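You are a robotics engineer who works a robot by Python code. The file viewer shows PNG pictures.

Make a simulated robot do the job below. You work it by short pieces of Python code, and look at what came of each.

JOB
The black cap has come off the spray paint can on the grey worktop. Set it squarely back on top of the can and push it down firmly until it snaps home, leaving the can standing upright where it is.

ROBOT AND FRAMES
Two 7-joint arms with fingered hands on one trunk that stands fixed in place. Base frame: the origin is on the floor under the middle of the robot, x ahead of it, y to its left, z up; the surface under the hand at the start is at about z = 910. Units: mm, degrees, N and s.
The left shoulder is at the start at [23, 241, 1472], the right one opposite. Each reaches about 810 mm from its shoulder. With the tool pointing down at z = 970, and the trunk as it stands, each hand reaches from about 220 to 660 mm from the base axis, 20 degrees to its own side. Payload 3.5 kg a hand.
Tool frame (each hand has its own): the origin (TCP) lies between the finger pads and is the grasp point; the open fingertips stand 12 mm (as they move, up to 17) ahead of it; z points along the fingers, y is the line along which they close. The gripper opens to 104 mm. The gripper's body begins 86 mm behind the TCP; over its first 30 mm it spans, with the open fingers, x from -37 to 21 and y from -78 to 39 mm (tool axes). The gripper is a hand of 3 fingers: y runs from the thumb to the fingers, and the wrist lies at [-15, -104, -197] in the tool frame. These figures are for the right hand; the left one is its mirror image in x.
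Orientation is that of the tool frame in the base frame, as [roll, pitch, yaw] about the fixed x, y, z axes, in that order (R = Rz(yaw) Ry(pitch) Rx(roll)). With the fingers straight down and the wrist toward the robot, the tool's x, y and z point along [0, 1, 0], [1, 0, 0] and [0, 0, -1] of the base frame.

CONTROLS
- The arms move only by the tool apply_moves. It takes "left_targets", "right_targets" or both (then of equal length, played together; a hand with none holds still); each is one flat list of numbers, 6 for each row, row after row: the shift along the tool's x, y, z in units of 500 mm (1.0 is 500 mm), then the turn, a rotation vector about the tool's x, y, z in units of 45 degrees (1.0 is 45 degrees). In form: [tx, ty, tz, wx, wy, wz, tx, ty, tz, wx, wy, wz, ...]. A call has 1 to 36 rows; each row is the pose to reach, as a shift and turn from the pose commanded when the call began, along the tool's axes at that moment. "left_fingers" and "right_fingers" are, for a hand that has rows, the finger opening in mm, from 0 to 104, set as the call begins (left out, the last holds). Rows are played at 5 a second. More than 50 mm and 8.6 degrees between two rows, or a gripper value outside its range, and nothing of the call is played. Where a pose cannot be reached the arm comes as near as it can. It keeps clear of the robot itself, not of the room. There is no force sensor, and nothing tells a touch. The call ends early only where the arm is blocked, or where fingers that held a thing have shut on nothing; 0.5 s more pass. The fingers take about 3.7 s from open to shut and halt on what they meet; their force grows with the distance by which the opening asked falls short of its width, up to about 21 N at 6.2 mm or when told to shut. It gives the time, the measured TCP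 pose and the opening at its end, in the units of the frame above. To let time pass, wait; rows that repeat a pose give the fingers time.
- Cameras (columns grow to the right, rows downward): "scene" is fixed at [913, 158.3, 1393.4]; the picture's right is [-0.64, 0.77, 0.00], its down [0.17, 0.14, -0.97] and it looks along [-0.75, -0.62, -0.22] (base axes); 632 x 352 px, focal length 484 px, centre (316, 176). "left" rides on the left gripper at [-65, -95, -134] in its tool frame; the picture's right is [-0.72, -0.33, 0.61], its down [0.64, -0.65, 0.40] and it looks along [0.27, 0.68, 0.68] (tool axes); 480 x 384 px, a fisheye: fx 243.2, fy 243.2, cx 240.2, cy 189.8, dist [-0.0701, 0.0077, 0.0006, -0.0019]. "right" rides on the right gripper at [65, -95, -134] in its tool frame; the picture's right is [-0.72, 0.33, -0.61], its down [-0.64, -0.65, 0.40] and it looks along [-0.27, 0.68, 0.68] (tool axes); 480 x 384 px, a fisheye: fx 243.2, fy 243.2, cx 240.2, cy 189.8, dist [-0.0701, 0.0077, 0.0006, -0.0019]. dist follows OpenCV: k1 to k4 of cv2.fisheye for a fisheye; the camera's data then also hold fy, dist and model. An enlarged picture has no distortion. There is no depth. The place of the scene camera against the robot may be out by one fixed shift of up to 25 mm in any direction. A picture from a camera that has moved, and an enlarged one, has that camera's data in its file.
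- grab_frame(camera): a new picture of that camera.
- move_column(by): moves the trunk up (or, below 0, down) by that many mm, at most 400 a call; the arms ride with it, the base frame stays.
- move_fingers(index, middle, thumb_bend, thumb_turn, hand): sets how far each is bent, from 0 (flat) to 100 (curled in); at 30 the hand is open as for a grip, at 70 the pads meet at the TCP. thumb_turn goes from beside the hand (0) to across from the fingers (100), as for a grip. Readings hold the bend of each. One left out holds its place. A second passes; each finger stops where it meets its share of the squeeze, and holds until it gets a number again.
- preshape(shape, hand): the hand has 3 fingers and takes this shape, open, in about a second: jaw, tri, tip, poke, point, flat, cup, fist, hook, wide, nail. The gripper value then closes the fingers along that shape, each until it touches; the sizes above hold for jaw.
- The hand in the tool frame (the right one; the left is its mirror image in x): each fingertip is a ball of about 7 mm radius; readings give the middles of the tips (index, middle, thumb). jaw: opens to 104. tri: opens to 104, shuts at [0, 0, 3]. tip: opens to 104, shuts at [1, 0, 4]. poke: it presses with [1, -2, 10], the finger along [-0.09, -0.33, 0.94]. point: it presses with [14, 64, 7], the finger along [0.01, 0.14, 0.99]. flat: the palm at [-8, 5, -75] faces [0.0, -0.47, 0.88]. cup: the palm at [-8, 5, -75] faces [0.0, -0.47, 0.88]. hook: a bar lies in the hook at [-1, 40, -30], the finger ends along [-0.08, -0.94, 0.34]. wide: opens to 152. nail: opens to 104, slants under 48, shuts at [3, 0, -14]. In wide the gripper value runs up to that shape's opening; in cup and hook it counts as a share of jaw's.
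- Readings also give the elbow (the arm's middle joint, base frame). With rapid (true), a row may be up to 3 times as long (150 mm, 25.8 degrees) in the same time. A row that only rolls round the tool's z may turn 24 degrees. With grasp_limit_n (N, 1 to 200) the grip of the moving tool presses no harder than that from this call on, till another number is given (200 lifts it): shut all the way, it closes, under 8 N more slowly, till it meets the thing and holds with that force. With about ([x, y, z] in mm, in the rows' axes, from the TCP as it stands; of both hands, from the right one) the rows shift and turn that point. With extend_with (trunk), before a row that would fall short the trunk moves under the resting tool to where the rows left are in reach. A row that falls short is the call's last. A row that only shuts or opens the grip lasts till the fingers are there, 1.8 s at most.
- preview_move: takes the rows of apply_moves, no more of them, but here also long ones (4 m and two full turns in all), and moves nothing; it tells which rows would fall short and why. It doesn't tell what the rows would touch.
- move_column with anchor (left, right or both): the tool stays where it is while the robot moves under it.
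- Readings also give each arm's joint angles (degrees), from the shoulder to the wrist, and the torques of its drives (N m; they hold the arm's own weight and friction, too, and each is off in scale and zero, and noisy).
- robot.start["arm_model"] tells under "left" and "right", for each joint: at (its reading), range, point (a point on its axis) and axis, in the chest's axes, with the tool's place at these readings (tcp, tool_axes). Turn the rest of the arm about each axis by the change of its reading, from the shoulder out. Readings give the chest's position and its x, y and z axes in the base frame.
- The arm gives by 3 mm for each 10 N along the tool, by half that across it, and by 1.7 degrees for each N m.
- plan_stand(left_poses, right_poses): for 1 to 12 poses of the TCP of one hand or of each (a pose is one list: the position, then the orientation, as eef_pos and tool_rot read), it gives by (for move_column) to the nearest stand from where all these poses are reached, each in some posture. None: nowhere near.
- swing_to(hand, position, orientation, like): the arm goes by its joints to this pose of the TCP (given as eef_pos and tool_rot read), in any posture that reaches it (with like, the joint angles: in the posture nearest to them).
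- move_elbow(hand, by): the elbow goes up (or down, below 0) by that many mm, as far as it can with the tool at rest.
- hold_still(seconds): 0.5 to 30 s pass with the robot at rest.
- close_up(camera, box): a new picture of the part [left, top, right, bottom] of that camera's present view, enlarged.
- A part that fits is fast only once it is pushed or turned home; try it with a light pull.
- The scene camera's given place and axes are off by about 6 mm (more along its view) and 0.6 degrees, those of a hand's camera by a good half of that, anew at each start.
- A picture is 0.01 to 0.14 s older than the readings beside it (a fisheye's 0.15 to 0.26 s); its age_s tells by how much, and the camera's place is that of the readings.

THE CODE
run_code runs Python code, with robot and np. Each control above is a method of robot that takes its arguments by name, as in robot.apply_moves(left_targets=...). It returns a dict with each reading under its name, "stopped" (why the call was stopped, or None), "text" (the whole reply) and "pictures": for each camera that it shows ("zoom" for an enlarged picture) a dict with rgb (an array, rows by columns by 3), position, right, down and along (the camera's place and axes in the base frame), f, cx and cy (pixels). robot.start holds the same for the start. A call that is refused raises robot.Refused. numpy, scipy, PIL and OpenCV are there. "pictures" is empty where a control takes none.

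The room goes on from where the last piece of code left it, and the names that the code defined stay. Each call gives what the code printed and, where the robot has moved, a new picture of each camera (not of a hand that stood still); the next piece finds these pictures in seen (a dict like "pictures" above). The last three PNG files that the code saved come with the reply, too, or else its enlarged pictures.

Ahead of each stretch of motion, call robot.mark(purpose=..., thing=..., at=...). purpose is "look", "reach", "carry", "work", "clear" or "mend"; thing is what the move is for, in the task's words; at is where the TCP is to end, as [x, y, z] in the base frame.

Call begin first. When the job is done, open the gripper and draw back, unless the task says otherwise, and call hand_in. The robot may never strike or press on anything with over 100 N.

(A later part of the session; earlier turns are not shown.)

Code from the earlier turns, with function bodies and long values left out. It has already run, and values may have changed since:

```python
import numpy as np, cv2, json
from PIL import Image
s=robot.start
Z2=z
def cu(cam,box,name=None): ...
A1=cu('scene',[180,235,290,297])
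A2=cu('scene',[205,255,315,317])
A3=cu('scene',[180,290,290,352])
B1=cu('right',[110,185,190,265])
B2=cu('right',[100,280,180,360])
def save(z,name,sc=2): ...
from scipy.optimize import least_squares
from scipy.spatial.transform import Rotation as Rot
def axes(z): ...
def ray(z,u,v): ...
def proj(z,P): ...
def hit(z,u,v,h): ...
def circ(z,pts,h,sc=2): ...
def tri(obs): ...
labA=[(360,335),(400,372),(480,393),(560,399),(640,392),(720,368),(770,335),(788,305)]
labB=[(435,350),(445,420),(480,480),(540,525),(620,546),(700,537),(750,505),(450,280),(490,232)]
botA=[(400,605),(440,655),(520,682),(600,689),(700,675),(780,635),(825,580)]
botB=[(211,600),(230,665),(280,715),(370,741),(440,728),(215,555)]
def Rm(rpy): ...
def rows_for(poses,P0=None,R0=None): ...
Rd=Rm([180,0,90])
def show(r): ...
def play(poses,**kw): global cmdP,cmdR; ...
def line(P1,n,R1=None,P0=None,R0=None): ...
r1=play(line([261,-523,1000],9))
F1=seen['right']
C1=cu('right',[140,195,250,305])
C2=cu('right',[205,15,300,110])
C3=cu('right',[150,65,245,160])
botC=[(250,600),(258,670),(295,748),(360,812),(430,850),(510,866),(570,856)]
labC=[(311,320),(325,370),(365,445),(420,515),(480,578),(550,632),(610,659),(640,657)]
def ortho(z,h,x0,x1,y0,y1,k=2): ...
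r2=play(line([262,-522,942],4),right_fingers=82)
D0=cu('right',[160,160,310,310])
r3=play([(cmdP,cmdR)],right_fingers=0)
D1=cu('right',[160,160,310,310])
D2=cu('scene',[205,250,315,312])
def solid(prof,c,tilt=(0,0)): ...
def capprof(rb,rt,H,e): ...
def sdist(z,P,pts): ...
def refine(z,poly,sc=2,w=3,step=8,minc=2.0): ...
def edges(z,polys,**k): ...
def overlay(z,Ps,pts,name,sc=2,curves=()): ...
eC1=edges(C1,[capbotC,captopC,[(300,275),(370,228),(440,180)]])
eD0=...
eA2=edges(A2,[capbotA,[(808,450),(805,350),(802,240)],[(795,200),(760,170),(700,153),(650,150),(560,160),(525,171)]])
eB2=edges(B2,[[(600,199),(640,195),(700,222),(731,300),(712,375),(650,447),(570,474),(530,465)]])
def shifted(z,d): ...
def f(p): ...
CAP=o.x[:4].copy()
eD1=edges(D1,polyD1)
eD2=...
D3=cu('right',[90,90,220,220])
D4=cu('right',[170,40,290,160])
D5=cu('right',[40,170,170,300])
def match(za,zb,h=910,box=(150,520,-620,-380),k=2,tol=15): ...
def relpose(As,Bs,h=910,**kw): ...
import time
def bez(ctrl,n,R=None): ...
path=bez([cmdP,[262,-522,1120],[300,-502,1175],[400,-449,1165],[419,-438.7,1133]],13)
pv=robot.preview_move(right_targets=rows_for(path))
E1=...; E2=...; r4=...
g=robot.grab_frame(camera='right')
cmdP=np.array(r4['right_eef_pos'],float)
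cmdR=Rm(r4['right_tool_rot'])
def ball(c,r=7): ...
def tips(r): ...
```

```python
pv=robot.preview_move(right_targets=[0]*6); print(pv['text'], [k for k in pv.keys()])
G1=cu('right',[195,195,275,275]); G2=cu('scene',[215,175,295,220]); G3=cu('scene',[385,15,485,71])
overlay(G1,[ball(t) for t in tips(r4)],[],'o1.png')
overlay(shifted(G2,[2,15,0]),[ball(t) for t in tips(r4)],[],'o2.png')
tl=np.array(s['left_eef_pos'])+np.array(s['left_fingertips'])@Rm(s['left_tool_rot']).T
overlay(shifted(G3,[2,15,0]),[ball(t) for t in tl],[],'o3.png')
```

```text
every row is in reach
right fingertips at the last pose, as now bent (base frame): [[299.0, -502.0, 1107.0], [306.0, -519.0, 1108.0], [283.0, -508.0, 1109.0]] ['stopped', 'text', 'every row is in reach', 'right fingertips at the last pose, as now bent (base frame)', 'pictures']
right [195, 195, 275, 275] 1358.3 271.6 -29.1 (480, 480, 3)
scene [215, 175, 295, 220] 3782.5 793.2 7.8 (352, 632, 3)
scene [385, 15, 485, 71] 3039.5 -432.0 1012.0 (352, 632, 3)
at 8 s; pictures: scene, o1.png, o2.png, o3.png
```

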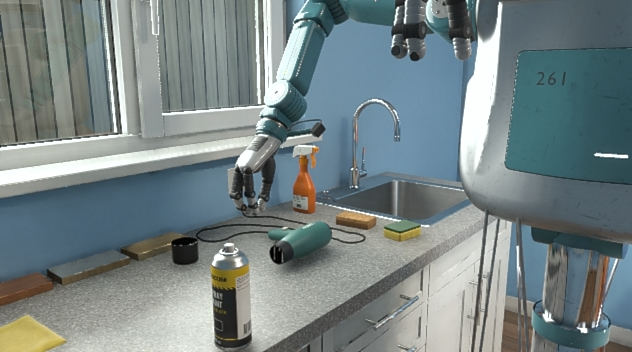

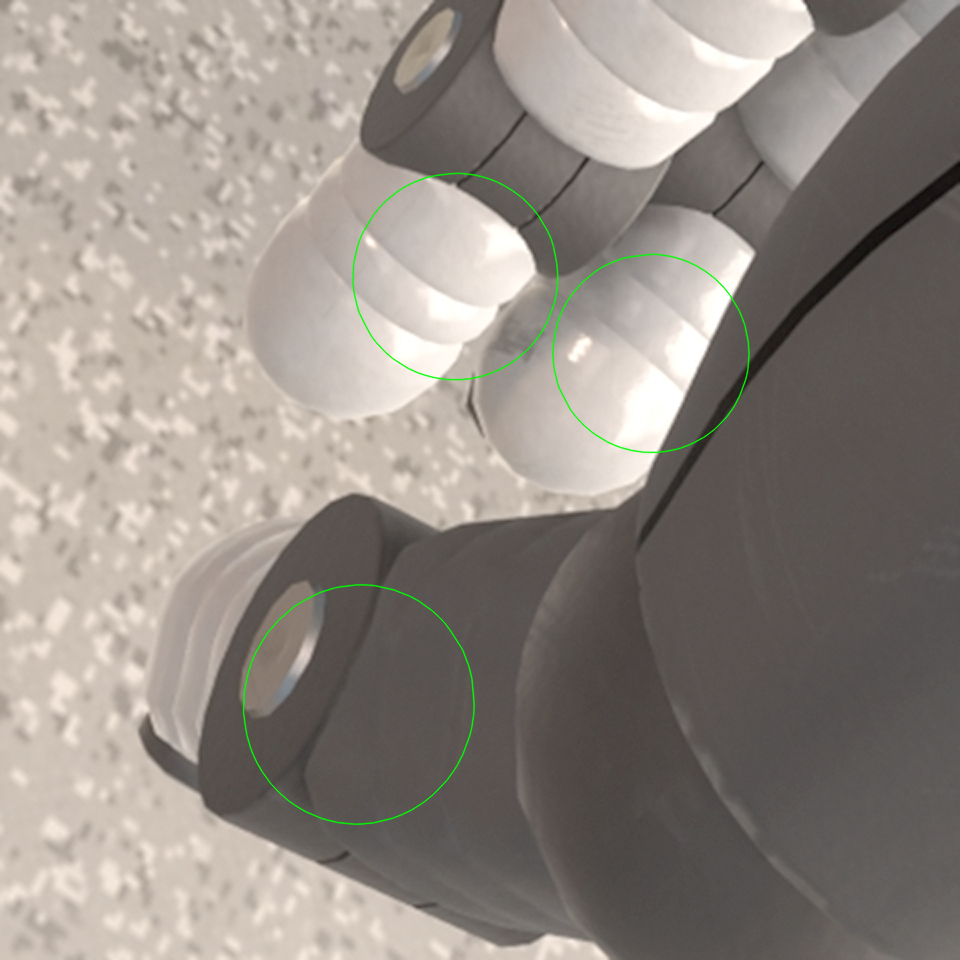

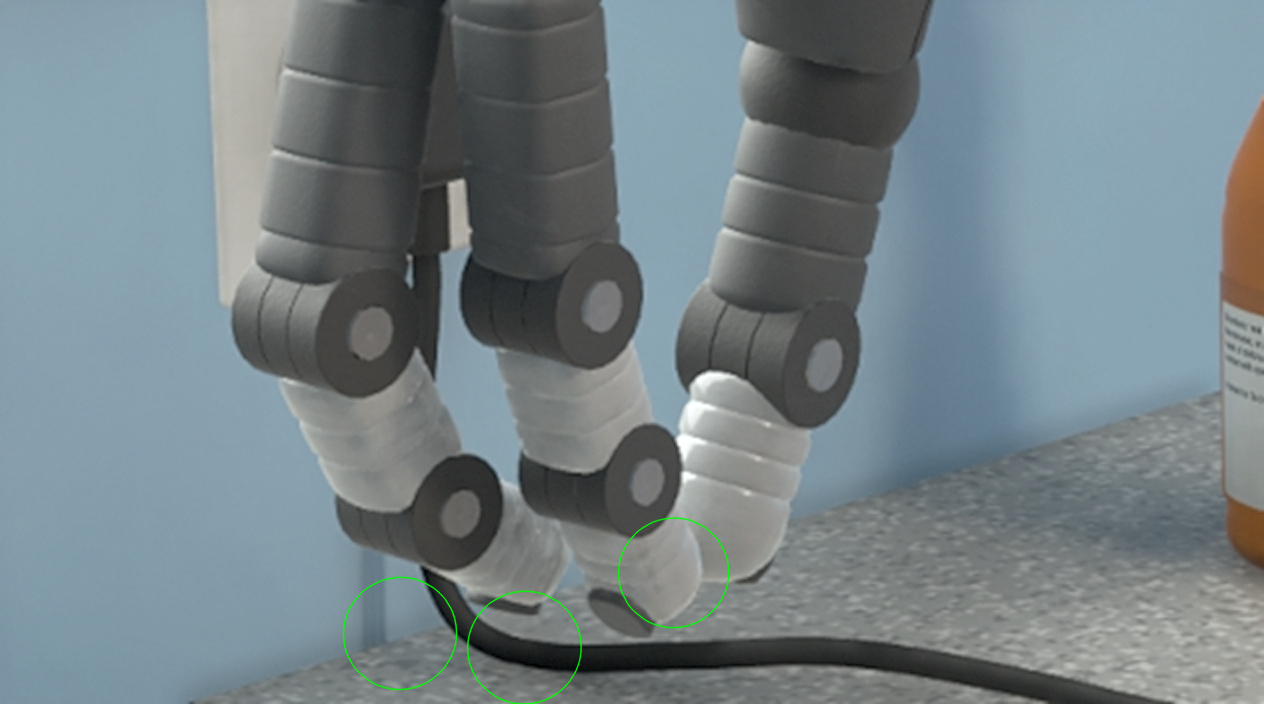

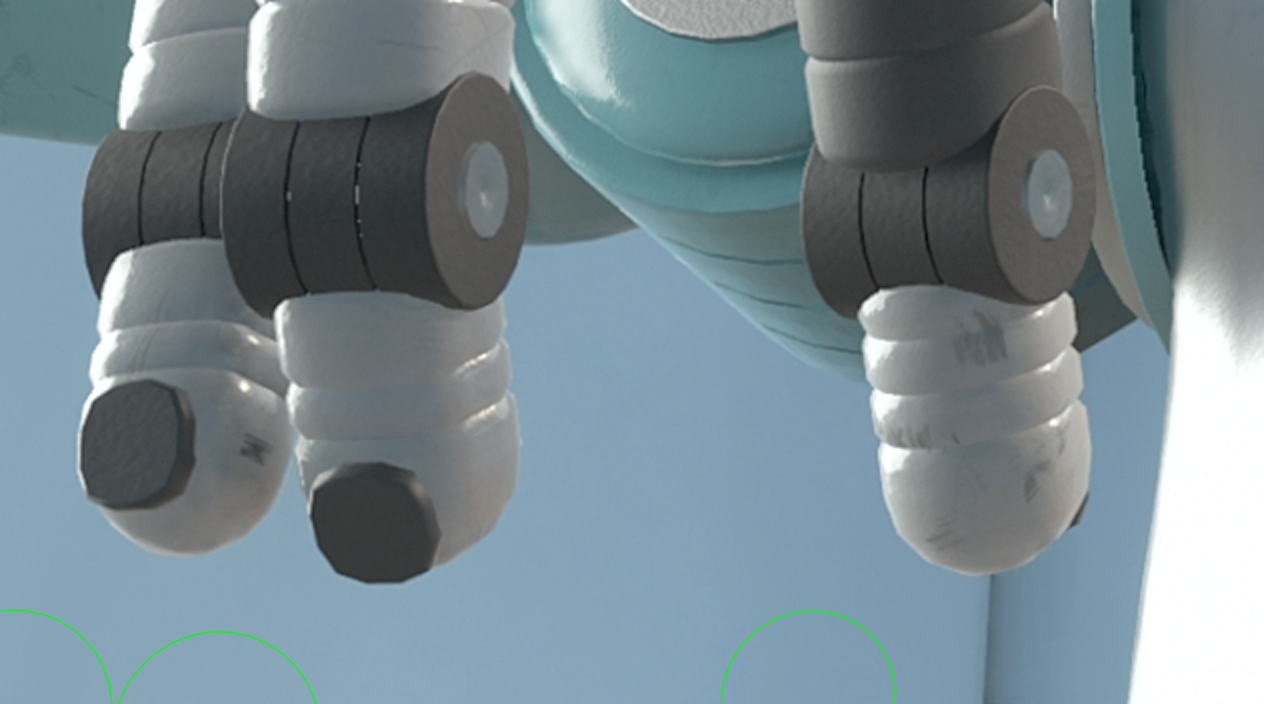

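```python
H1=cu('scene',[145,225,225,270]); H2=cu('right',[255,335,330,384]); save(H1,'H1.png'); save(H2,'H2.png')
H3=cu('right',[130,95,240,205]); H4=cu('right',[60,200,200,340])
def crop(z,box,k):
    z2=dict(z); z2['rgb']=cv2.resize(z['rgb'][box[1]:box[3],box[0]:box[2]],None,fx=k,fy=k,interpolation=cv2.INTER_CUBIC)
    z2['f']=z['f']*k; z2['fy']=z['f']*k; z2['cx']=(z['cx']-box[0])*k; z2['cy']=(z['cy']-box[1])*k; return z2
K1=crop(F1,[228,160,276,208],10)
overlay(K1,[ball(t) for t in tips(r1)],[],'k1.png')
K2=crop(Z2,[320,240,440,360],4)
overlay(K2,[ball(t) for t in tips(s)],[],'k2.png')
Image.fromarray(np.hstack([np.array(Image.open('k1.png')),np.array(Image.open('k2.png'))])).save('k.png')
save(H1,'H1.png'); save(H2,'H2.png')
```

```text
scene [145, 225, 225, 270] 3782.5 1340.7 -383.3 (352, 632, 3)
right [255, 335, 330, 384] 927.2 -55.2 -652.8 (480, 480, 3)
right [130, 95, 240, 205] 900.1 480.3 415.5 (480, 480, 3)
right [60, 200, 200, 340] 425.9 551.0 1.0 (480, 480, 3)
at 8 s; pictures: k.png, H1.png, H2.png
```

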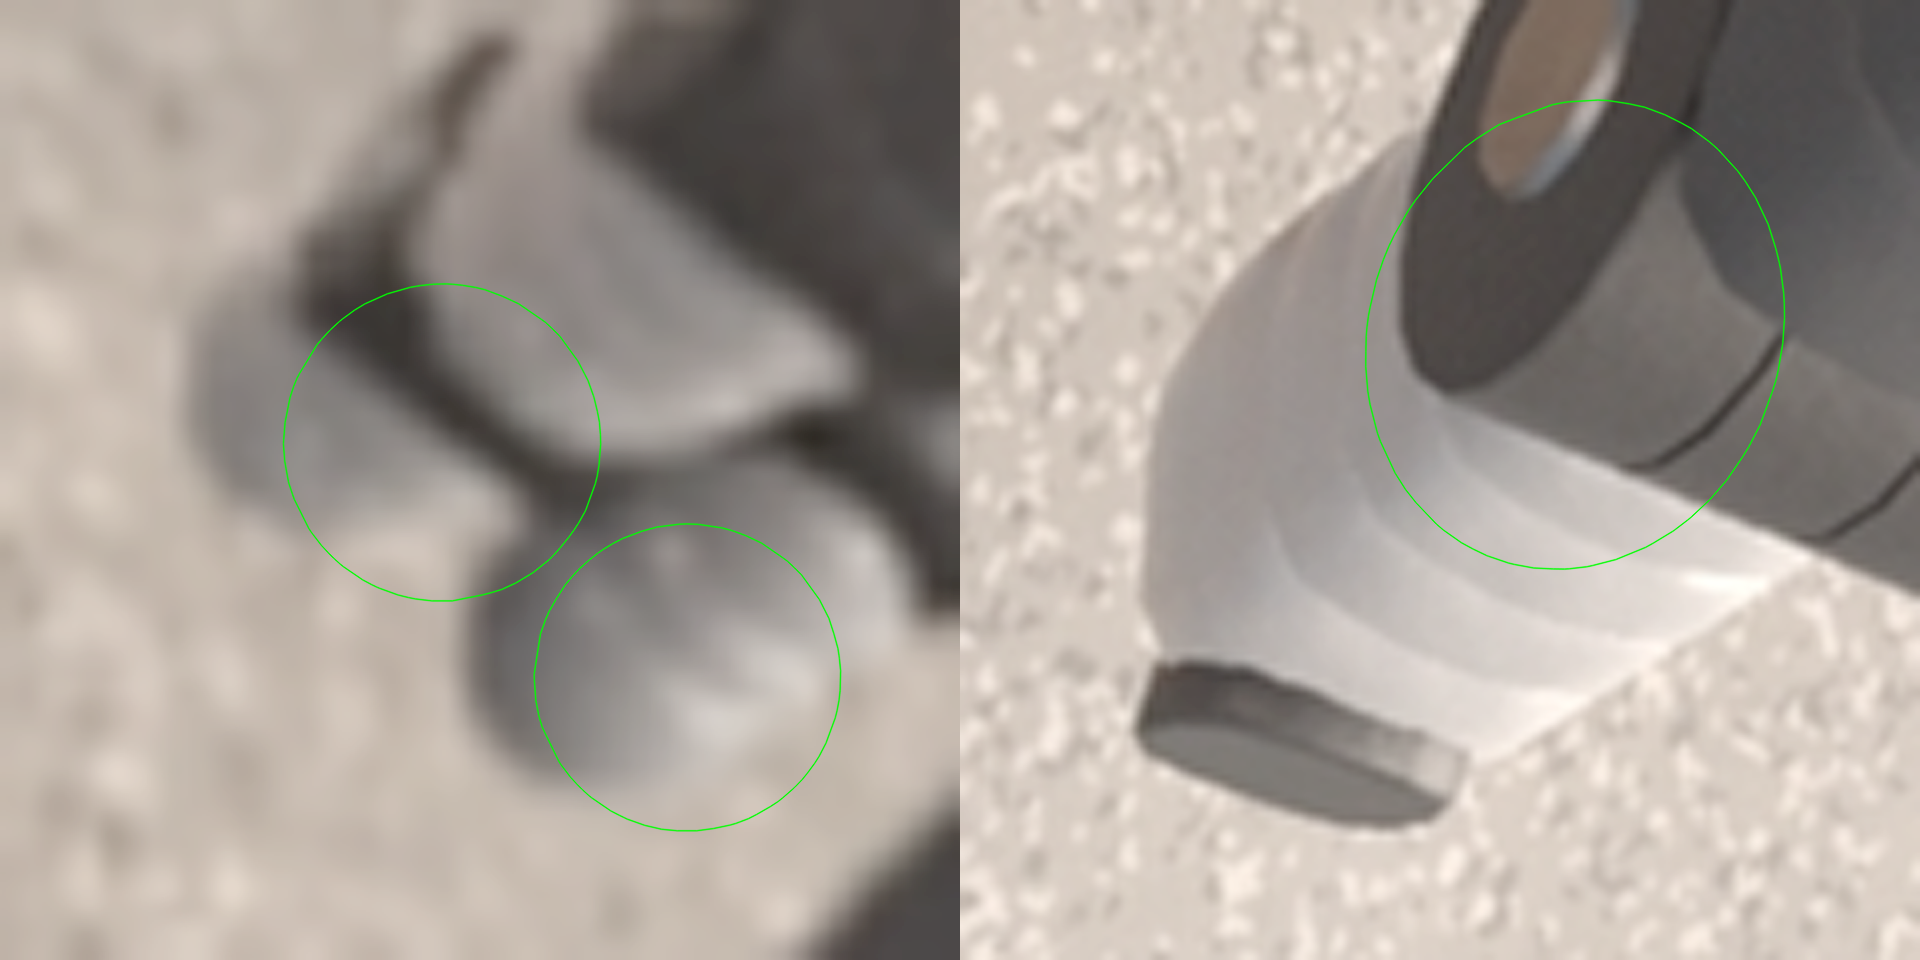

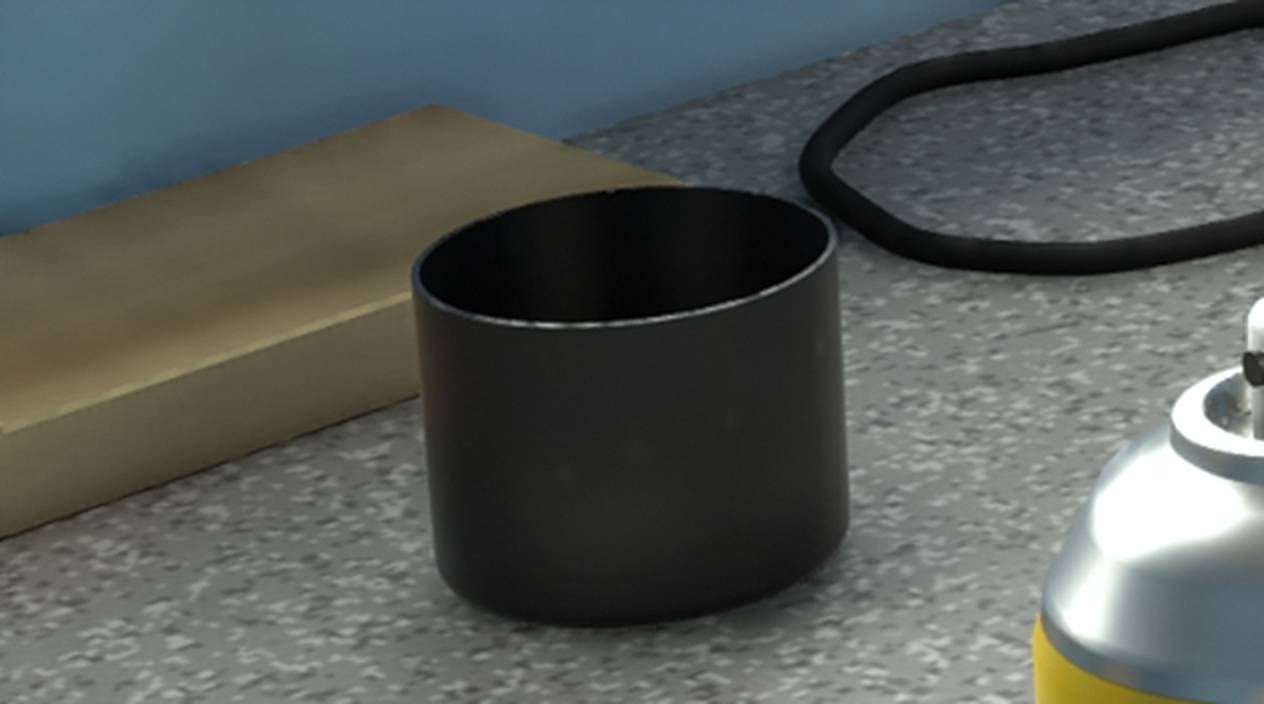

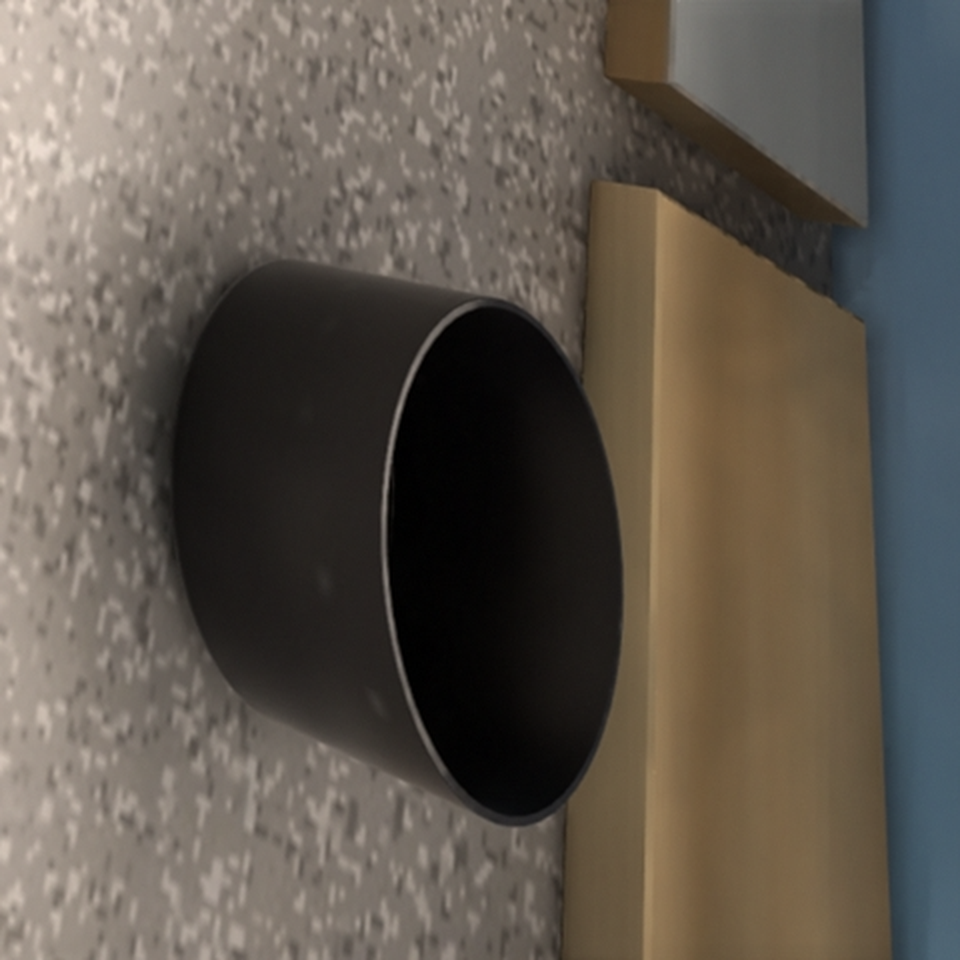

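```python
def orth(M):
    u,_,v=np.linalg.svd(M);return u@v
def corr(z,c,dp=(0,0,0),dr=(0,0,0)):
    # c: shift and turn in the camera's own axes; dp, dr: in the base frame
    A=orth(axes(z)); z=dict(z); z['position']=z['position']+A@c[:3]+np.array(dp)
    A=Rot.from_rotvec(np.radians(dr)).as_matrix()@A@Rot.from_rotvec(np.radians(c[3:6])).as_matrix()
    z['right'],z['down'],z['along']=A.T; return z
views={0:[Z2,B1,B2],1:[C1,C3],3:[D3,D4,D5,D1],4:[H3,H4,E1]}
MM={}
for k in (1,3,4):
    M=np.vstack([match(a,b,917 if k!=1 else 908) for a in views[0] for b in views[k]]); h=917 if k!=1 else 908
    M=M[np.random.RandomState(0).choice(len(M),60,replace=False)]
    MM[k]=((np.c_[M[:,:2],np.full(60,h)]-Z2['position'])@orth(axes(Z2)),(np.c_[M[:,2:],np.full(60,h)]-views[k][0]['position'])@orth(axes(views[k][0])))
eH1=edges(H1,[[(412,290),(424,430),(435,560)],[(445,585),(490,611),(560,624),(620,626),(700,615),(780,592),(835,552)],[(849,510),(843,380),(838,260)],[(790,197),(730,188),(660,186),(560,196),(480,218),(425,252)]])
eH2=edges(H2,[[(285,260),(380,277),(480,296)],[(510,304),(560,350),(598,420),(618,510),(623,600),(610,700),(580,780),(545,818),(510,826),(480,818)],[(450,800),(350,752),(260,711)],[(235,690),(200,625),(179,545),(174,460),(185,375),(208,315),(245,272)]])
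rimH1=[(415,290),(450,313),(510,326),(570,329),(650,324),(730,309),(800,280),(835,248)]
def sph(z,P,u,v): # mm off the ray
    d=ray(z,u/2,v/2); e=(P-z['position']); e=e-d*(e@d); return e
def mm(z,P,e): return sdist(z,P,e)*((P.mean(0)-z['position'])@z['along'])/z['f']
def cres(z,pts,c,h,r):
    P=np.array([hit(z,u/2,v/2,h)[:2] for u,v in pts]); el=abs(ray(z,pts[0][0]/2,pts[0][1]/2)[2])
    return (np.linalg.norm(P-c,axis=1)-r)*np.sqrt(el)
tnow=np.array([[299,-502,1107],[306,-519,1108],[283,-508,1109.]])
def bundle(p,verbose=False):
    ch,cs=p[:6],p[6:12]; T=p[12]; can=p[13:15]; zl,zn,rl,rb=p[15:19]; cap=p[19:23]; c0=p[23:25]; c1=p[25:27]; c2=p[27:29]
    dp={0:p[29:35],1:p[35:41],3:p[41:47],4:p[47:53]}
    H=lambda z,k:corr(z,ch,dp[k][:3],dp[k][3:]); Hn=lambda z:corr(z,ch); S=lambda z:corr(z,cs)
    R={}
    R['prior']=np.r_[ch[:3]/4,ch[3:]/.35,cs[:3]/15,cs[3:]/.6,(T-910)/6,dp[0][:3]/.5,dp[1][:3]/[1.5,1.5,6],dp[3][:3]/.5,dp[4][:3]/.7,np.concatenate([dp[k][3:]/.07 for k in dp])]
    def onT(z,d): d=d@axes(z).T; return (z['position']+d*((T-z['position'][2])/d[:,2])[:,None])[:,:2]
    R['speck']=np.concatenate([(onT(H(Z2,0),MM[k][0])-onT(H(views[k][0],k),MM[k][1])).ravel()/.15 for k in MM])
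    R['tipH']=np.r_[sph(Hn(K1),tips(r1)[0],348,392),sph(Hn(K1),tips(r1)[1],628,640),sph(Hn(K2),tips(s)[2],418,520),sph(Hn(D0),tips(r2)[2],250,805),sph(Hn(G1),tnow[0],352,313)/1.5,sph(Hn(G1),tnow[1],582,390)/1.5]/.7
    R['tipS']=np.r_[sph(S(G3),tl[0],188,452)/2,sph(S(G3),tl[1],405,465)/2,sph(S(G3),tl[2],982,472)/2,sph(S(G2),tnow[0],645,570),sph(S(G2),tnow[1],510,550),sph(S(G2),tnow[2],728,525),sph(S(D2),tips(r3)[0],570,462)]/1
    R['noz']=np.r_[sph(S(A1),np.r_[can,zn],566,108),sph(H(B1,0),np.r_[can,zn],703,300),sph(H(C2,1),np.r_[can,zn],672,245)]/.7
    R['can']=np.r_[cres(S(A1),labA,can,zl,rl),cres(H(B1,0),labB,can,zl,rl),cres(H(C2,1),labC,can,zl,rl),cres(S(A3),botA,can,T,rb),cres(H(B1,0),botB,can,T,rb),cres(H(C3,1),botC,can,T,rb)]/.5
    pr=capprof(*cap); P0=solid(pr,[*c0,T]); P1=solid(pr,[*c1,T]); P2=solid(pr,[*c2,T+cap[2]],(180,0))
    R['cap']=np.r_[mm(H(C1,1),P0,eC1),mm(H(D0,3),P0,eD0),mm(H(B2,0),P0,eB2),mm(S(A2),P0,eA2),mm(H(D1,3),P1,eD1),mm(S(D2),P1,eD2),mm(S(H1),P2,eH1),mm(H(H2,4),P2,eH2)]/.7
    if verbose:
        for k,v in R.items(): print(k,len(v),np.sqrt((v**2).mean()).round(2), v.round(1) if k[:3] in('tip','noz') else '')
    return np.concatenate(list(R.values()))
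p0=np.r_[np.zeros(12),915,410,-440,1058,1092,32,33,CAP,262,-524,255,-524,270,-800,np.zeros(24)]
def jac(fn,p,h=1e-2):
    f0=fn(p); return np.array([(fn(p+h*np.eye(len(p))[i])-f0)/h for i in range(len(p))]).T
o=least_squares(bundle,p0,jac=lambda p:jac(bundle,p),max_nfev=12)
o=least_squares(bundle,o.x,jac=lambda p:jac(bundle,p),loss='soft_l1',max_nfev=12)
np.set_printoptions(suppress=True,linewidth=160)
PB=o.x; bundle(PB,True); sd=np.sqrt(np.diag(np.linalg.inv(o.jac.T@o.jac)))
for n,a,b in [('hand',0,6),('scene',6,12),('T',12,13),('can',13,19),('cap',19,23),('c',23,29),('dp',29,53)]: print(n,PB[a:b].round(2),sd[a:b].round(1) if n!='dp' else '')
print('hand cam shift, tool axes',(Rd.T@axes(Z2)@PB[:3]).round(1))
CH,CS=PB[:6].copy(),PB[6:12].copy()
```

```text
prior 37 31.96 
speck 360 17.13 
tipH 18 12.62 [ 12.2  -8.1  15.5   8.9 -14.8  14.9 -31.4   2.8  -9.5 -25.9  -3.2  -8.6  -1.3  -0.9  -0.8  -1.6  -7.2   1.2]
tipS 21 18.56 [ -8.1   8.9  27.8 -10.7  13.2  26.9 -20.7  32.5  29.9   7.3  -1.1  -8.8  10.5  -4.1  -6.7   4.5  -0.7  -5.6  19.8  16.5 -43.7]
noz 9 7.17 [ -2.9  11.2 -18.   -0.1   0.1  -0.1   0.4   0.1   2. ]
can 45 7.4 
cap 445 0.66 
hand [ 5.47 20.67 70.66  6.11 -4.66 -6.68] [ 1.8  2.  11.   0.7  0.5  0.8]
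scene [ 44.25 -17.39 334.01  -3.68  -7.3   -1.6 ] [16.3 10.  51.8  0.4  1.1  0.5]
T [985.24] [15.1]
can [ 363.24 -442.7  1074.27 1096.56   18.93   20.53] [8.4 5.2 8.8 7.9 1.7 1.8]
cap [20.43 14.73 29.65 -5.21] [1.8 1.7 2.7 0.8]
c [ 282.06 -511.03  276.77 -512.4   301.43 -688.39] [ 5.   5.   5.1  5.1  6.2 19.3]
dp [ -8.26  -2.51 -67.92  -0.32   0.63  -0.07  14.99  11.97  43.13  -0.23  -0.07   0.13  13.39  11.97  61.5   -0.3   -0.22   0.02   1.93   9.75  -2.63  -0.11
   0.14   0.04] 
hand cam shift, tool axes [-36.1  36.6  53. ]
at 8 s; pictures: none, as the robot has not moved
```

```python
r_=bundle(p0,True)
sp=r_[37:397].reshape(3,60,2); print(np.median(sp,axis=1),np.abs(sp).max(axis=1))
o=least_squares(bundle,p0,jac=lambda p:jac(bundle,p),loss='soft_l1',max_nfev=25)
def rep(o):
    PB=o.x; bundle(PB,True); sd=np.sqrt(np.diag(np.linalg.inv(o.jac.T@o.jac)))
    for n,a,b in [('hand',0,6),('scene',6,12),('T',12,13),('can',13,19),('cap',19,23),('c',23,29),('dp',29,53)]: print(n,PB[a:b].round(2),sd[a:b].round(1) if n!='dp' else '')
    print('hand cam shift, tool axes',(Rd.T@axes(Z2)@PB[:3]).round(1))
rep(o)
```

```text
prior 37 0.14 
speck 360 29.36 
tipH 18 4.37 [-0.1 -6.3  2.3 -0.6 -4.3  1.6 10.4 -3.7  3.7  5.1 -8.4  5.2 -0.9 -3.1  0.5 -0.7 -2.4  0.7]
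tipS 21 5.95 [ -0.3   0.   -8.7  -0.3   0.1  -8.9  -0.2  -0.1  -9.    1.9   3.1 -11.6   1.9   3.  -11.6   3.7   0.8 -10.6   3.3   2.5  -8.4]
noz 9 5.7 [ -5.9  10.  -10.4   1.2  -3.1   1.    1.2  -3.3   5. ]
can 45 9.49 
cap 445 20.13 
[[ 17.10448865  -4.06894916]
 [-16.45808285  -4.3711834 ]
 [ -9.6787515    6.07992766]] [[109.66689432 100.86641098]
 [113.45641617 102.94000728]
 [ 45.47354958  15.34182733]]
prior 37 3.47 
speck 360 27.3 
tipH 18 5.65 [ -2.  -13.8   2.3  -3.7 -12.1   1.4   6.8  -1.9   2.4   1.9  -7.9   3.9  -2.4  -5.5   0.2  -2.9  -5.5   0.2]
tipS 21 4.62 [-1.4  1.9 -8.9 -1.3  1.9 -9.2 -1.4  2.4 -9.9 -1.5  4.1 -6.6 -1.6  3.9 -6.1  0.3  2.1 -5.7  1.9  0.4 -3.1]
noz 9 9.66 [-10.    9.7  -3.    2.2 -16.1   2.3   3.2 -18.8   2.2]
can 45 12.34 
cap 445 4.16 
hand [ 1.92  2.5   1.19  1.81 -1.28 -2.2 ] [1.2 1.8 2.1 0.5 0.4 0.5]
scene [ 0.44  0.12 -0.25 -0.15 -0.31 -1.36] [5.4 6.2 7.2 0.4 0.3 0.4]
T [915.52] [1.8]
can [ 409.92 -439.26 1058.12 1091.97   32.08   33.28] [2.  2.8 2.  2.6 2.3 1.6]
cap [32.57 32.08 51.48  5.47] [0.3 0.2 1.  1.8]
c [ 265.03 -522.06  255.89 -523.62  266.4  -800.39] [1.5 2.  1.5 2.  3.  3. ]
dp [ 0.12 -0.19 -0.64  0.37  0.18  0.46 -0.09 -0.64  1.07 -0.16 -0.52  0.56 -0.04 -1.23 -0.29 -0.1   0.01  0.49 -0.21 -0.86 -0.77  0.51  0.02  0.46] 
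hand cam shift, tool axes [-3.3 -0.2  0.6]
at 8 s; pictures: none, as the robot has not moved
```

```python
for i,k in enumerate(MM):
    ok=np.linalg.norm(sp[i]-np.median(sp[i],axis=0),axis=1)*.15<5
    X=np.c_[MM[k][0]@orth(axes(Z2)).T]; 
    for it in range(3):
        co=np.linalg.lstsq(X[ok],sp[i][ok],rcond=None)[0]; e=np.linalg.norm(X@co-sp[i],axis=1)*.15; ok=e<max(0.4,2.5*np.median(e))
    print(k,ok.sum()); MM[k]=(MM[k][0][ok],MM[k][1][ok])
def gn(fn,p,n=10,rob=3,c=2.0):
    p=np.array(p,float)
    for it in range(n):
        r=fn(p);J=jac(fn,p); w=np.ones_like(r) if it<rob else 1/np.sqrt(1+(r/c)**2)
        p=p-np.linalg.lstsq(J*w[:,None],r*w,rcond=None)[0]*(0.7 if it<2 else 1)
    class O: pass
    o=O();o.x=p;o.jac=J*w[:,None];o.fun=fn(p);return o
p1=p0.copy(); p1[27:29]=hit(H2,252,281,968)[:2]; print(p1[27:29]); p1[6:9]=axes(A1).T@[2,15,0]
o=gn(bundle,p1); rep(o); PB=o.x; CH,CS=PB[:6].copy(),PB[6:12].copy()
```

```text
1 39
3 52
4 59
[ 239.37546929 -808.14021925]
prior 37 0.74 
speck 300 0.35 
tipH 18 1.39 [ 0.7 -0.4  0.9  0.2  0.2  0.2  2.3  1.3 -0.1 -1.4 -3.5  1.  -2.   0.6 -1.7 -1.5  0.2 -1.3]
tipS 21 0.57 [-0.1  0.2  0.3 -0.1  0.2  0.2  0.  -0.  -0.2 -0.4  0.5 -0.4 -0.2  0.3 -0.4  1.5 -1.7  0.6  0.2 -0.4  0.3]
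noz 9 0.21 [-0.3  0.2  0.1  0.2  0.   0.1  0.  -0.4 -0.2]
can 45 0.73 
cap 445 0.37 
hand [ 3.92  3.2  11.42  0.3  -0.08 -0.11] [0.4 0.5 0.6 0.1 0.1 0.1]
scene [-0.83 20.67  5.36  0.49  0.05  0.27] [2.2 1.1 2.  0.1 0.1 0.1]
T [910.52] [0.6]
can [ 416.06 -444.23 1055.17 1087.71   31.31   32.55] [0.6 0.5 0.5 0.7 0.2 0.2]
cap [32.27 31.81 51.16  4.85] [0.1 0.1 0.4 0.7]
c [ 269.23 -530.12  260.61 -530.84  250.58 -813.94] [0.5 0.5 0.5 0.5 1.  0.9]
dp [ 0.38 -0.23  0.02  0.02  0.   -0.01  0.32  0.09  5.49 -0.04  0.03  0.09 -0.08 -0.24  0.02 -0.   -0.02 -0.04 -0.34  0.91 -0.03  0.02 -0.02 -0.  ] 
hand cam shift, tool axes [-7.9  7.   6.6]
at 8 s; pictures: none, as the robot has not moved
```

```python
Hc=lambda z:corr(z,CH); Sc=lambda z:corr(z,CS)
T=PB[12]
SN=robot.grab_frame(camera='scene')['pictures']['scene']
print('block front',hit(Hc(H2),592/2,182/2,T),hit(Hc(H2),563/2,950/2,T))
print('wall',hit(Sc(H1),565/2,142/2,T),hit(Sc(H1),1000/2,5/2,T))
print('cord',[hit(Sc(H1),u/2,v/2,T+3).round(0) for u,v in [(815,165),(900,240),(1050,258),(1260,228)]])
print('dryer nozzle',[hit(Sc(E2),1015/2,537/2,h).round(0) for h in (935,945,955)],'handle',hit(Sc(E2),960/2,372/2,930).round(0),'rear',hit(Sc(SN),320,234,950).round(0))
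print('edge',hit(Hc(B1),0,250,T),hit(Hc(B1),248,0,T))
for u,v in [(0,185),(150,158),(322,133)]:
    z=Sc(SN);d=ray(z,u,v)
    print('sill',[(z['position']+d*(y-z['position'][1])/d[1]).round(0) for y in (-870,-900,-930)])
AM=s['arm_model']['right']; at=np.array(AM['at']); pts_=np.array(AM['point']); ax_=np.array(AM['axis']); ax_/=np.linalg.norm(ax_,axis=1)[:,None]; rng=np.array(AM['range'])
CA=np.array(s['chest axes']).T; CP=np.array(s['chest position'])
def rodr(a,t):
    K=np.array([[0,-a[2],a[1]],[a[2],0,-a[0]],[-a[1],a[0],0]]);return np.eye(3)+np.sin(t)*K+(1-np.cos(t))*K@K
TA=orth(np.array(AM['tool_axes']).T); CA=orth(CA)
def fk(q,dz=0):
    R=CA.copy();t=CP+[0,0,dz];J=[];A=[]
    for i in range(7):
        J.append(R@pts_[i]+t);A.append(R@ax_[i]);Ri=rodr(ax_[i],np.radians(q[i]-at[i]));t=t+R@(pts_[i]-Ri@pts_[i]);R=R@Ri
    return R@np.array(AM['tcp'])+t,R@TA,np.array(J),np.array(A)
for r in (s,r1,r3,r4):
    P,R,J,_=fk(r['right_joint angles']);print(P.round(0),r['right_eef_pos'],Rot.from_matrix(R).as_euler('xyz',degrees=True).round(1),J[3].round(0),r['right_elbow'])
W=cu('scene',[0,100,400,325]); save(W,'W.png')
```

```text
block front [ 328.27706846 -902.03485495  910.52262154] [ 209.83132065 -906.56020326  910.52262154]
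wall [ 138.62298975 -994.85499287  910.52262154] [  36.71812266 -997.30163609  910.52262154]
cord [array([ 123., -941.,  914.]), array([ 138., -896.,  914.]), array([ 127., -868.,  914.]), array([  93., -852.,  914.])]
dryer nozzle [array([ 123., -621.,  935.]), array([ 141., -604.,  945.]), array([ 159., -586.,  955.])] handle [  20. -747.  930.] rear [ -27. -610.  950.]
edge [ 388.12935879 -377.82225574  910.52262154] [ 546.29546823 -377.79913483  910.52262154]
sill [array([ 610., -870., 1163.]), array([ 601., -900., 1157.]), array([ 592., -930., 1151.])]
sill [array([ 293., -870., 1170.]), array([ 275., -900., 1164.]), array([ 257., -930., 1158.])]
sill [array([-358., -870., 1164.]), array([-395., -900., 1158.]), array([-432., -930., 1152.])]
[ 320. -468. 1285.] [319.0, -468.6, 1284.7] [-180.   -0.   90.] [  52. -433. 1704.] [51.4, -434.1, 1700.7]
[ 261. -523. 1000.] [261.1, -523.3, 999.2] [180.    0.   90.1] [  31. -542. 1447.] [31.2, -539.7, 1447.2]
[ 263. -522.  942.] [262.5, -523.9, 941.6] [-180.    -0.    90.1] [  91. -529. 1411.] [89.2, -531.3, 1409.9]
[ 292. -508. 1111.] [291.9, -509.4, 1111.5] [-179.9    0.1   90.1] [  18. -537. 1530.] [15.4, -536.2, 1529.9]
scene [0, 100, 400, 325] 756.5 494.4 118.9 (352, 632, 3)
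at 8 s; pictures: W.png
```

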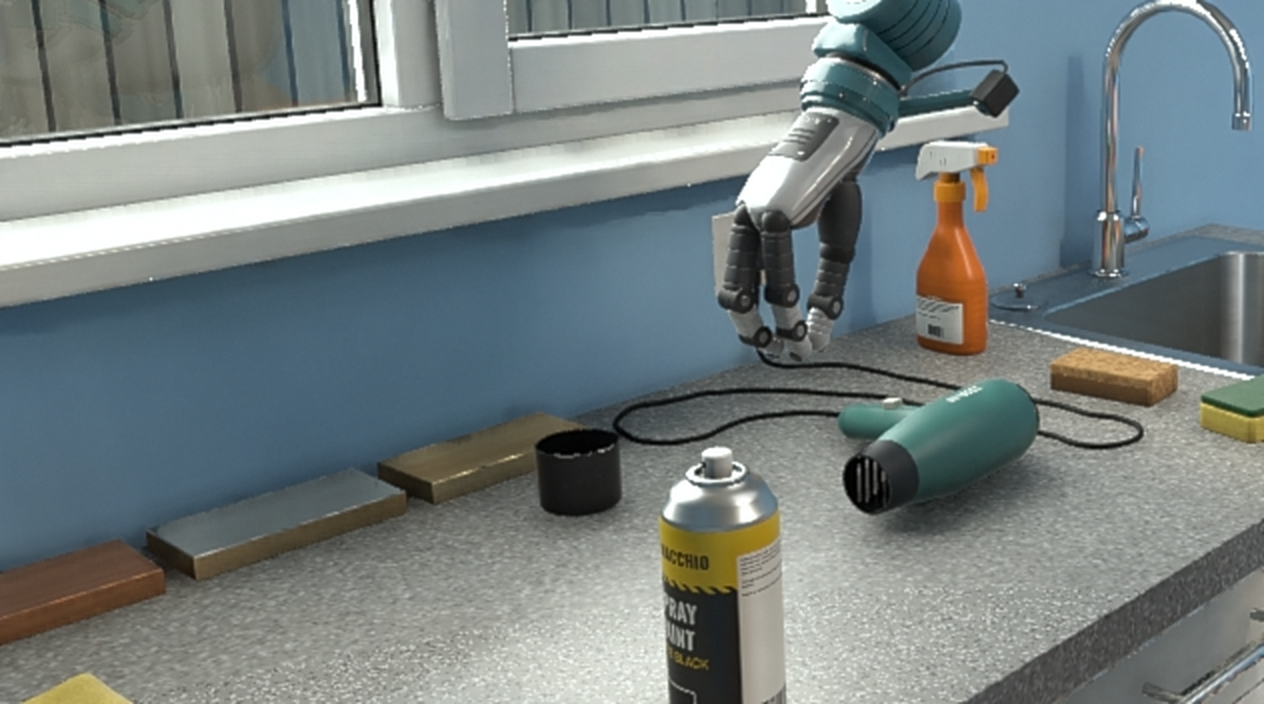

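```python
def side(az,pitch,roll):
    # tool z toward azimuth az, pitched down by pitch; roll 0: tool x up
    a,p=np.radians([az,pitch]); z=np.array([np.cos(a)*np.cos(p),np.sin(a)*np.cos(p),-np.sin(p)]); y=np.array([np.sin(a),-np.cos(a),0]); x=np.cross(y,z)
    return np.c_[x,y,z]@Rot.from_rotvec([0,0,np.radians(roll)]).as_matrix()
def ik(P,R,q0,dz=0,wq=0.02,margin=3):
    q0=np.clip(np.array(q0,float),rng[:,0]+margin+.1,rng[:,1]-margin-.1)
    def f(q):
        p,r,_,_=fk(q,dz);return np.r_[p-P,np.degrees(Rot.from_matrix(r@R.T).as_rotvec())*3,wq*(q-q0)]
    def j(q):
        p,r,J,A=fk(q,dz);return np.vstack([np.cross(A,p-J).T*np.pi/180,A.T*3,wq*np.eye(7)])
    o=least_squares(f,q0,jac=j,bounds=(rng[:,0]+margin,rng[:,1]-margin),max_nfev=40)
    return o.x,np.linalg.norm(o.fun[:6])
rs=np.random.RandomState(1)
def sols(P,R,dz,n=25):
    out=[]
    for i in range(n):
        q,e=ik(P,R,rs.uniform(rng[:,0],rng[:,1])*.8,dz,wq=.002)
        if e<1: out.append((np.minimum(q-rng[:,0],rng[:,1]-q).min(),q))
    out.sort(key=lambda t:-t[0]);return out
capP=np.array([250.6,-813.9,938]); canP=np.array([416,-444,1080.])
for name,P,pit,roll in [('pick xup',capP,22,0),('place xdown',canP,-22,180),('pick xdown',capP,38,180),('place xup',canP,-38,0)]:
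    for dz in (0,-120,-240):
        for az in (-80,-55,-25):
            S_=sols(P,side(az,pit,roll),dz,12)
            if S_: print(name,dz,az,len(S_),round(S_[0][0]),S_[0][1].round(0),fk(S_[0][1],dz)[2][3].round(0))
            else: print(name,dz,az,'none')
```

```text
pick xup 0 -80 none
pick xup 0 -55 none
pick xup 0 -25 none
pick xup -120 -80 none
pick xup -120 -55 11 40 [ 21.  17.  73.  53.  87.  24. -18.] [ 129. -356. 1092.]
pick xup -120 -25 11 48 [ -13.   69.  -40.   54.  -37.  -43. -124.] [  15. -514. 1223.]
pick xup -240 -80 10 46 [ 28.  23.  52.  61. 103.  66. -28.] [ 162. -380. 1001.]
pick xup -240 -55 8 41 [ 11.  18.  59.  82. -48. -45. 126.] [  91. -358.  961.]
pick xup -240 -25 9 49 [  -7.   98.  -65.   83.  -19.  -52. -116.] [  38. -542. 1246.]
place xdown 0 -80 9 26 [  -1.    6.   -2.   65.   52.   59. -146.] [  45. -269. 1171.]
place xdown 0 -55 11 44 [  -9.   27.  -19.   71.   55.   57. -128.] [   7. -368. 1198.]
place xdown 0 -25 7 39 [   7.   50.  -61.   59.   59.   76. -101.] [  62. -456. 1263.]
place xdown -120 -80 7 20 [  -8.   -3.    9.   99. -122.  -36.   13.] [   6. -231. 1050.]
place xdown -120 -55 11 37 [ -20.   16.    7.  104.   48.   26. -135.] [ -52. -328. 1072.]
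place xdown -120 -25 11 49 [  -7.   71.  -45.   95.   69.   65. -113.] [  29. -518. 1233.]
place xdown -240 -80 9 23 [ -7.  13.  -1. 121. -78. -46. -29.] [  15. -308.  937.]
place xdown -240 -55 9 17 [-24.  50.  -3. 127. -72. -48.   3.] [ -30. -469. 1042.]
place xdown -240 -25 10 27 [-26.  28.  29. 117. -37.  24. -24.] [ -69. -392.  987.]
pick xdown 0 -80 none
pick xdown 0 -55 none
pick xdown 0 -25 none
pick xdown -120 -80 9 55 [ 13.  84. -82.  57. 105.  31. -44.] [  42. -536. 1292.]
pick xdown -120 -55 none
pick xdown -120 -25 none
pick xdown -240 -80 11 38 [  36.   30.   93.   78.   17.  -77. -131.] [ 167. -415. 1030.]
pick xdown -240 -55 10 41 [ -13.   50.   67.   55.   84.  -67. -131.] [  -5. -488. 1061.]
pick xdown -240 -25 none
place xup 0 -80 none
place xup 0 -55 none
place xup 0 -25 none
place xup -120 -80 none
place xup -120 -55 8 16 [  28.   -7.   30.   39. -140.  -99. -128.] [ 187. -217. 1098.]
place xup -120 -25 10 26 [ 4.  3.  6. 70. 55. 76. 54.] [  71. -257. 1053.]
place xup -240 -80 9 9 [  43.  -13.   45.   50. -155. -105. -150.] [ 240. -193. 1024.]
place xup -240 -55 8 23 [17.  1.  3. 78. 60. 92. 18.] [ 138. -248.  952.]
place xup -240 -25 10 22 [   0.   -1.   10.   99. -120.  -59. -147.] [  52. -241.  930.]
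at 8 s; pictures: none, as the robot has not moved
```

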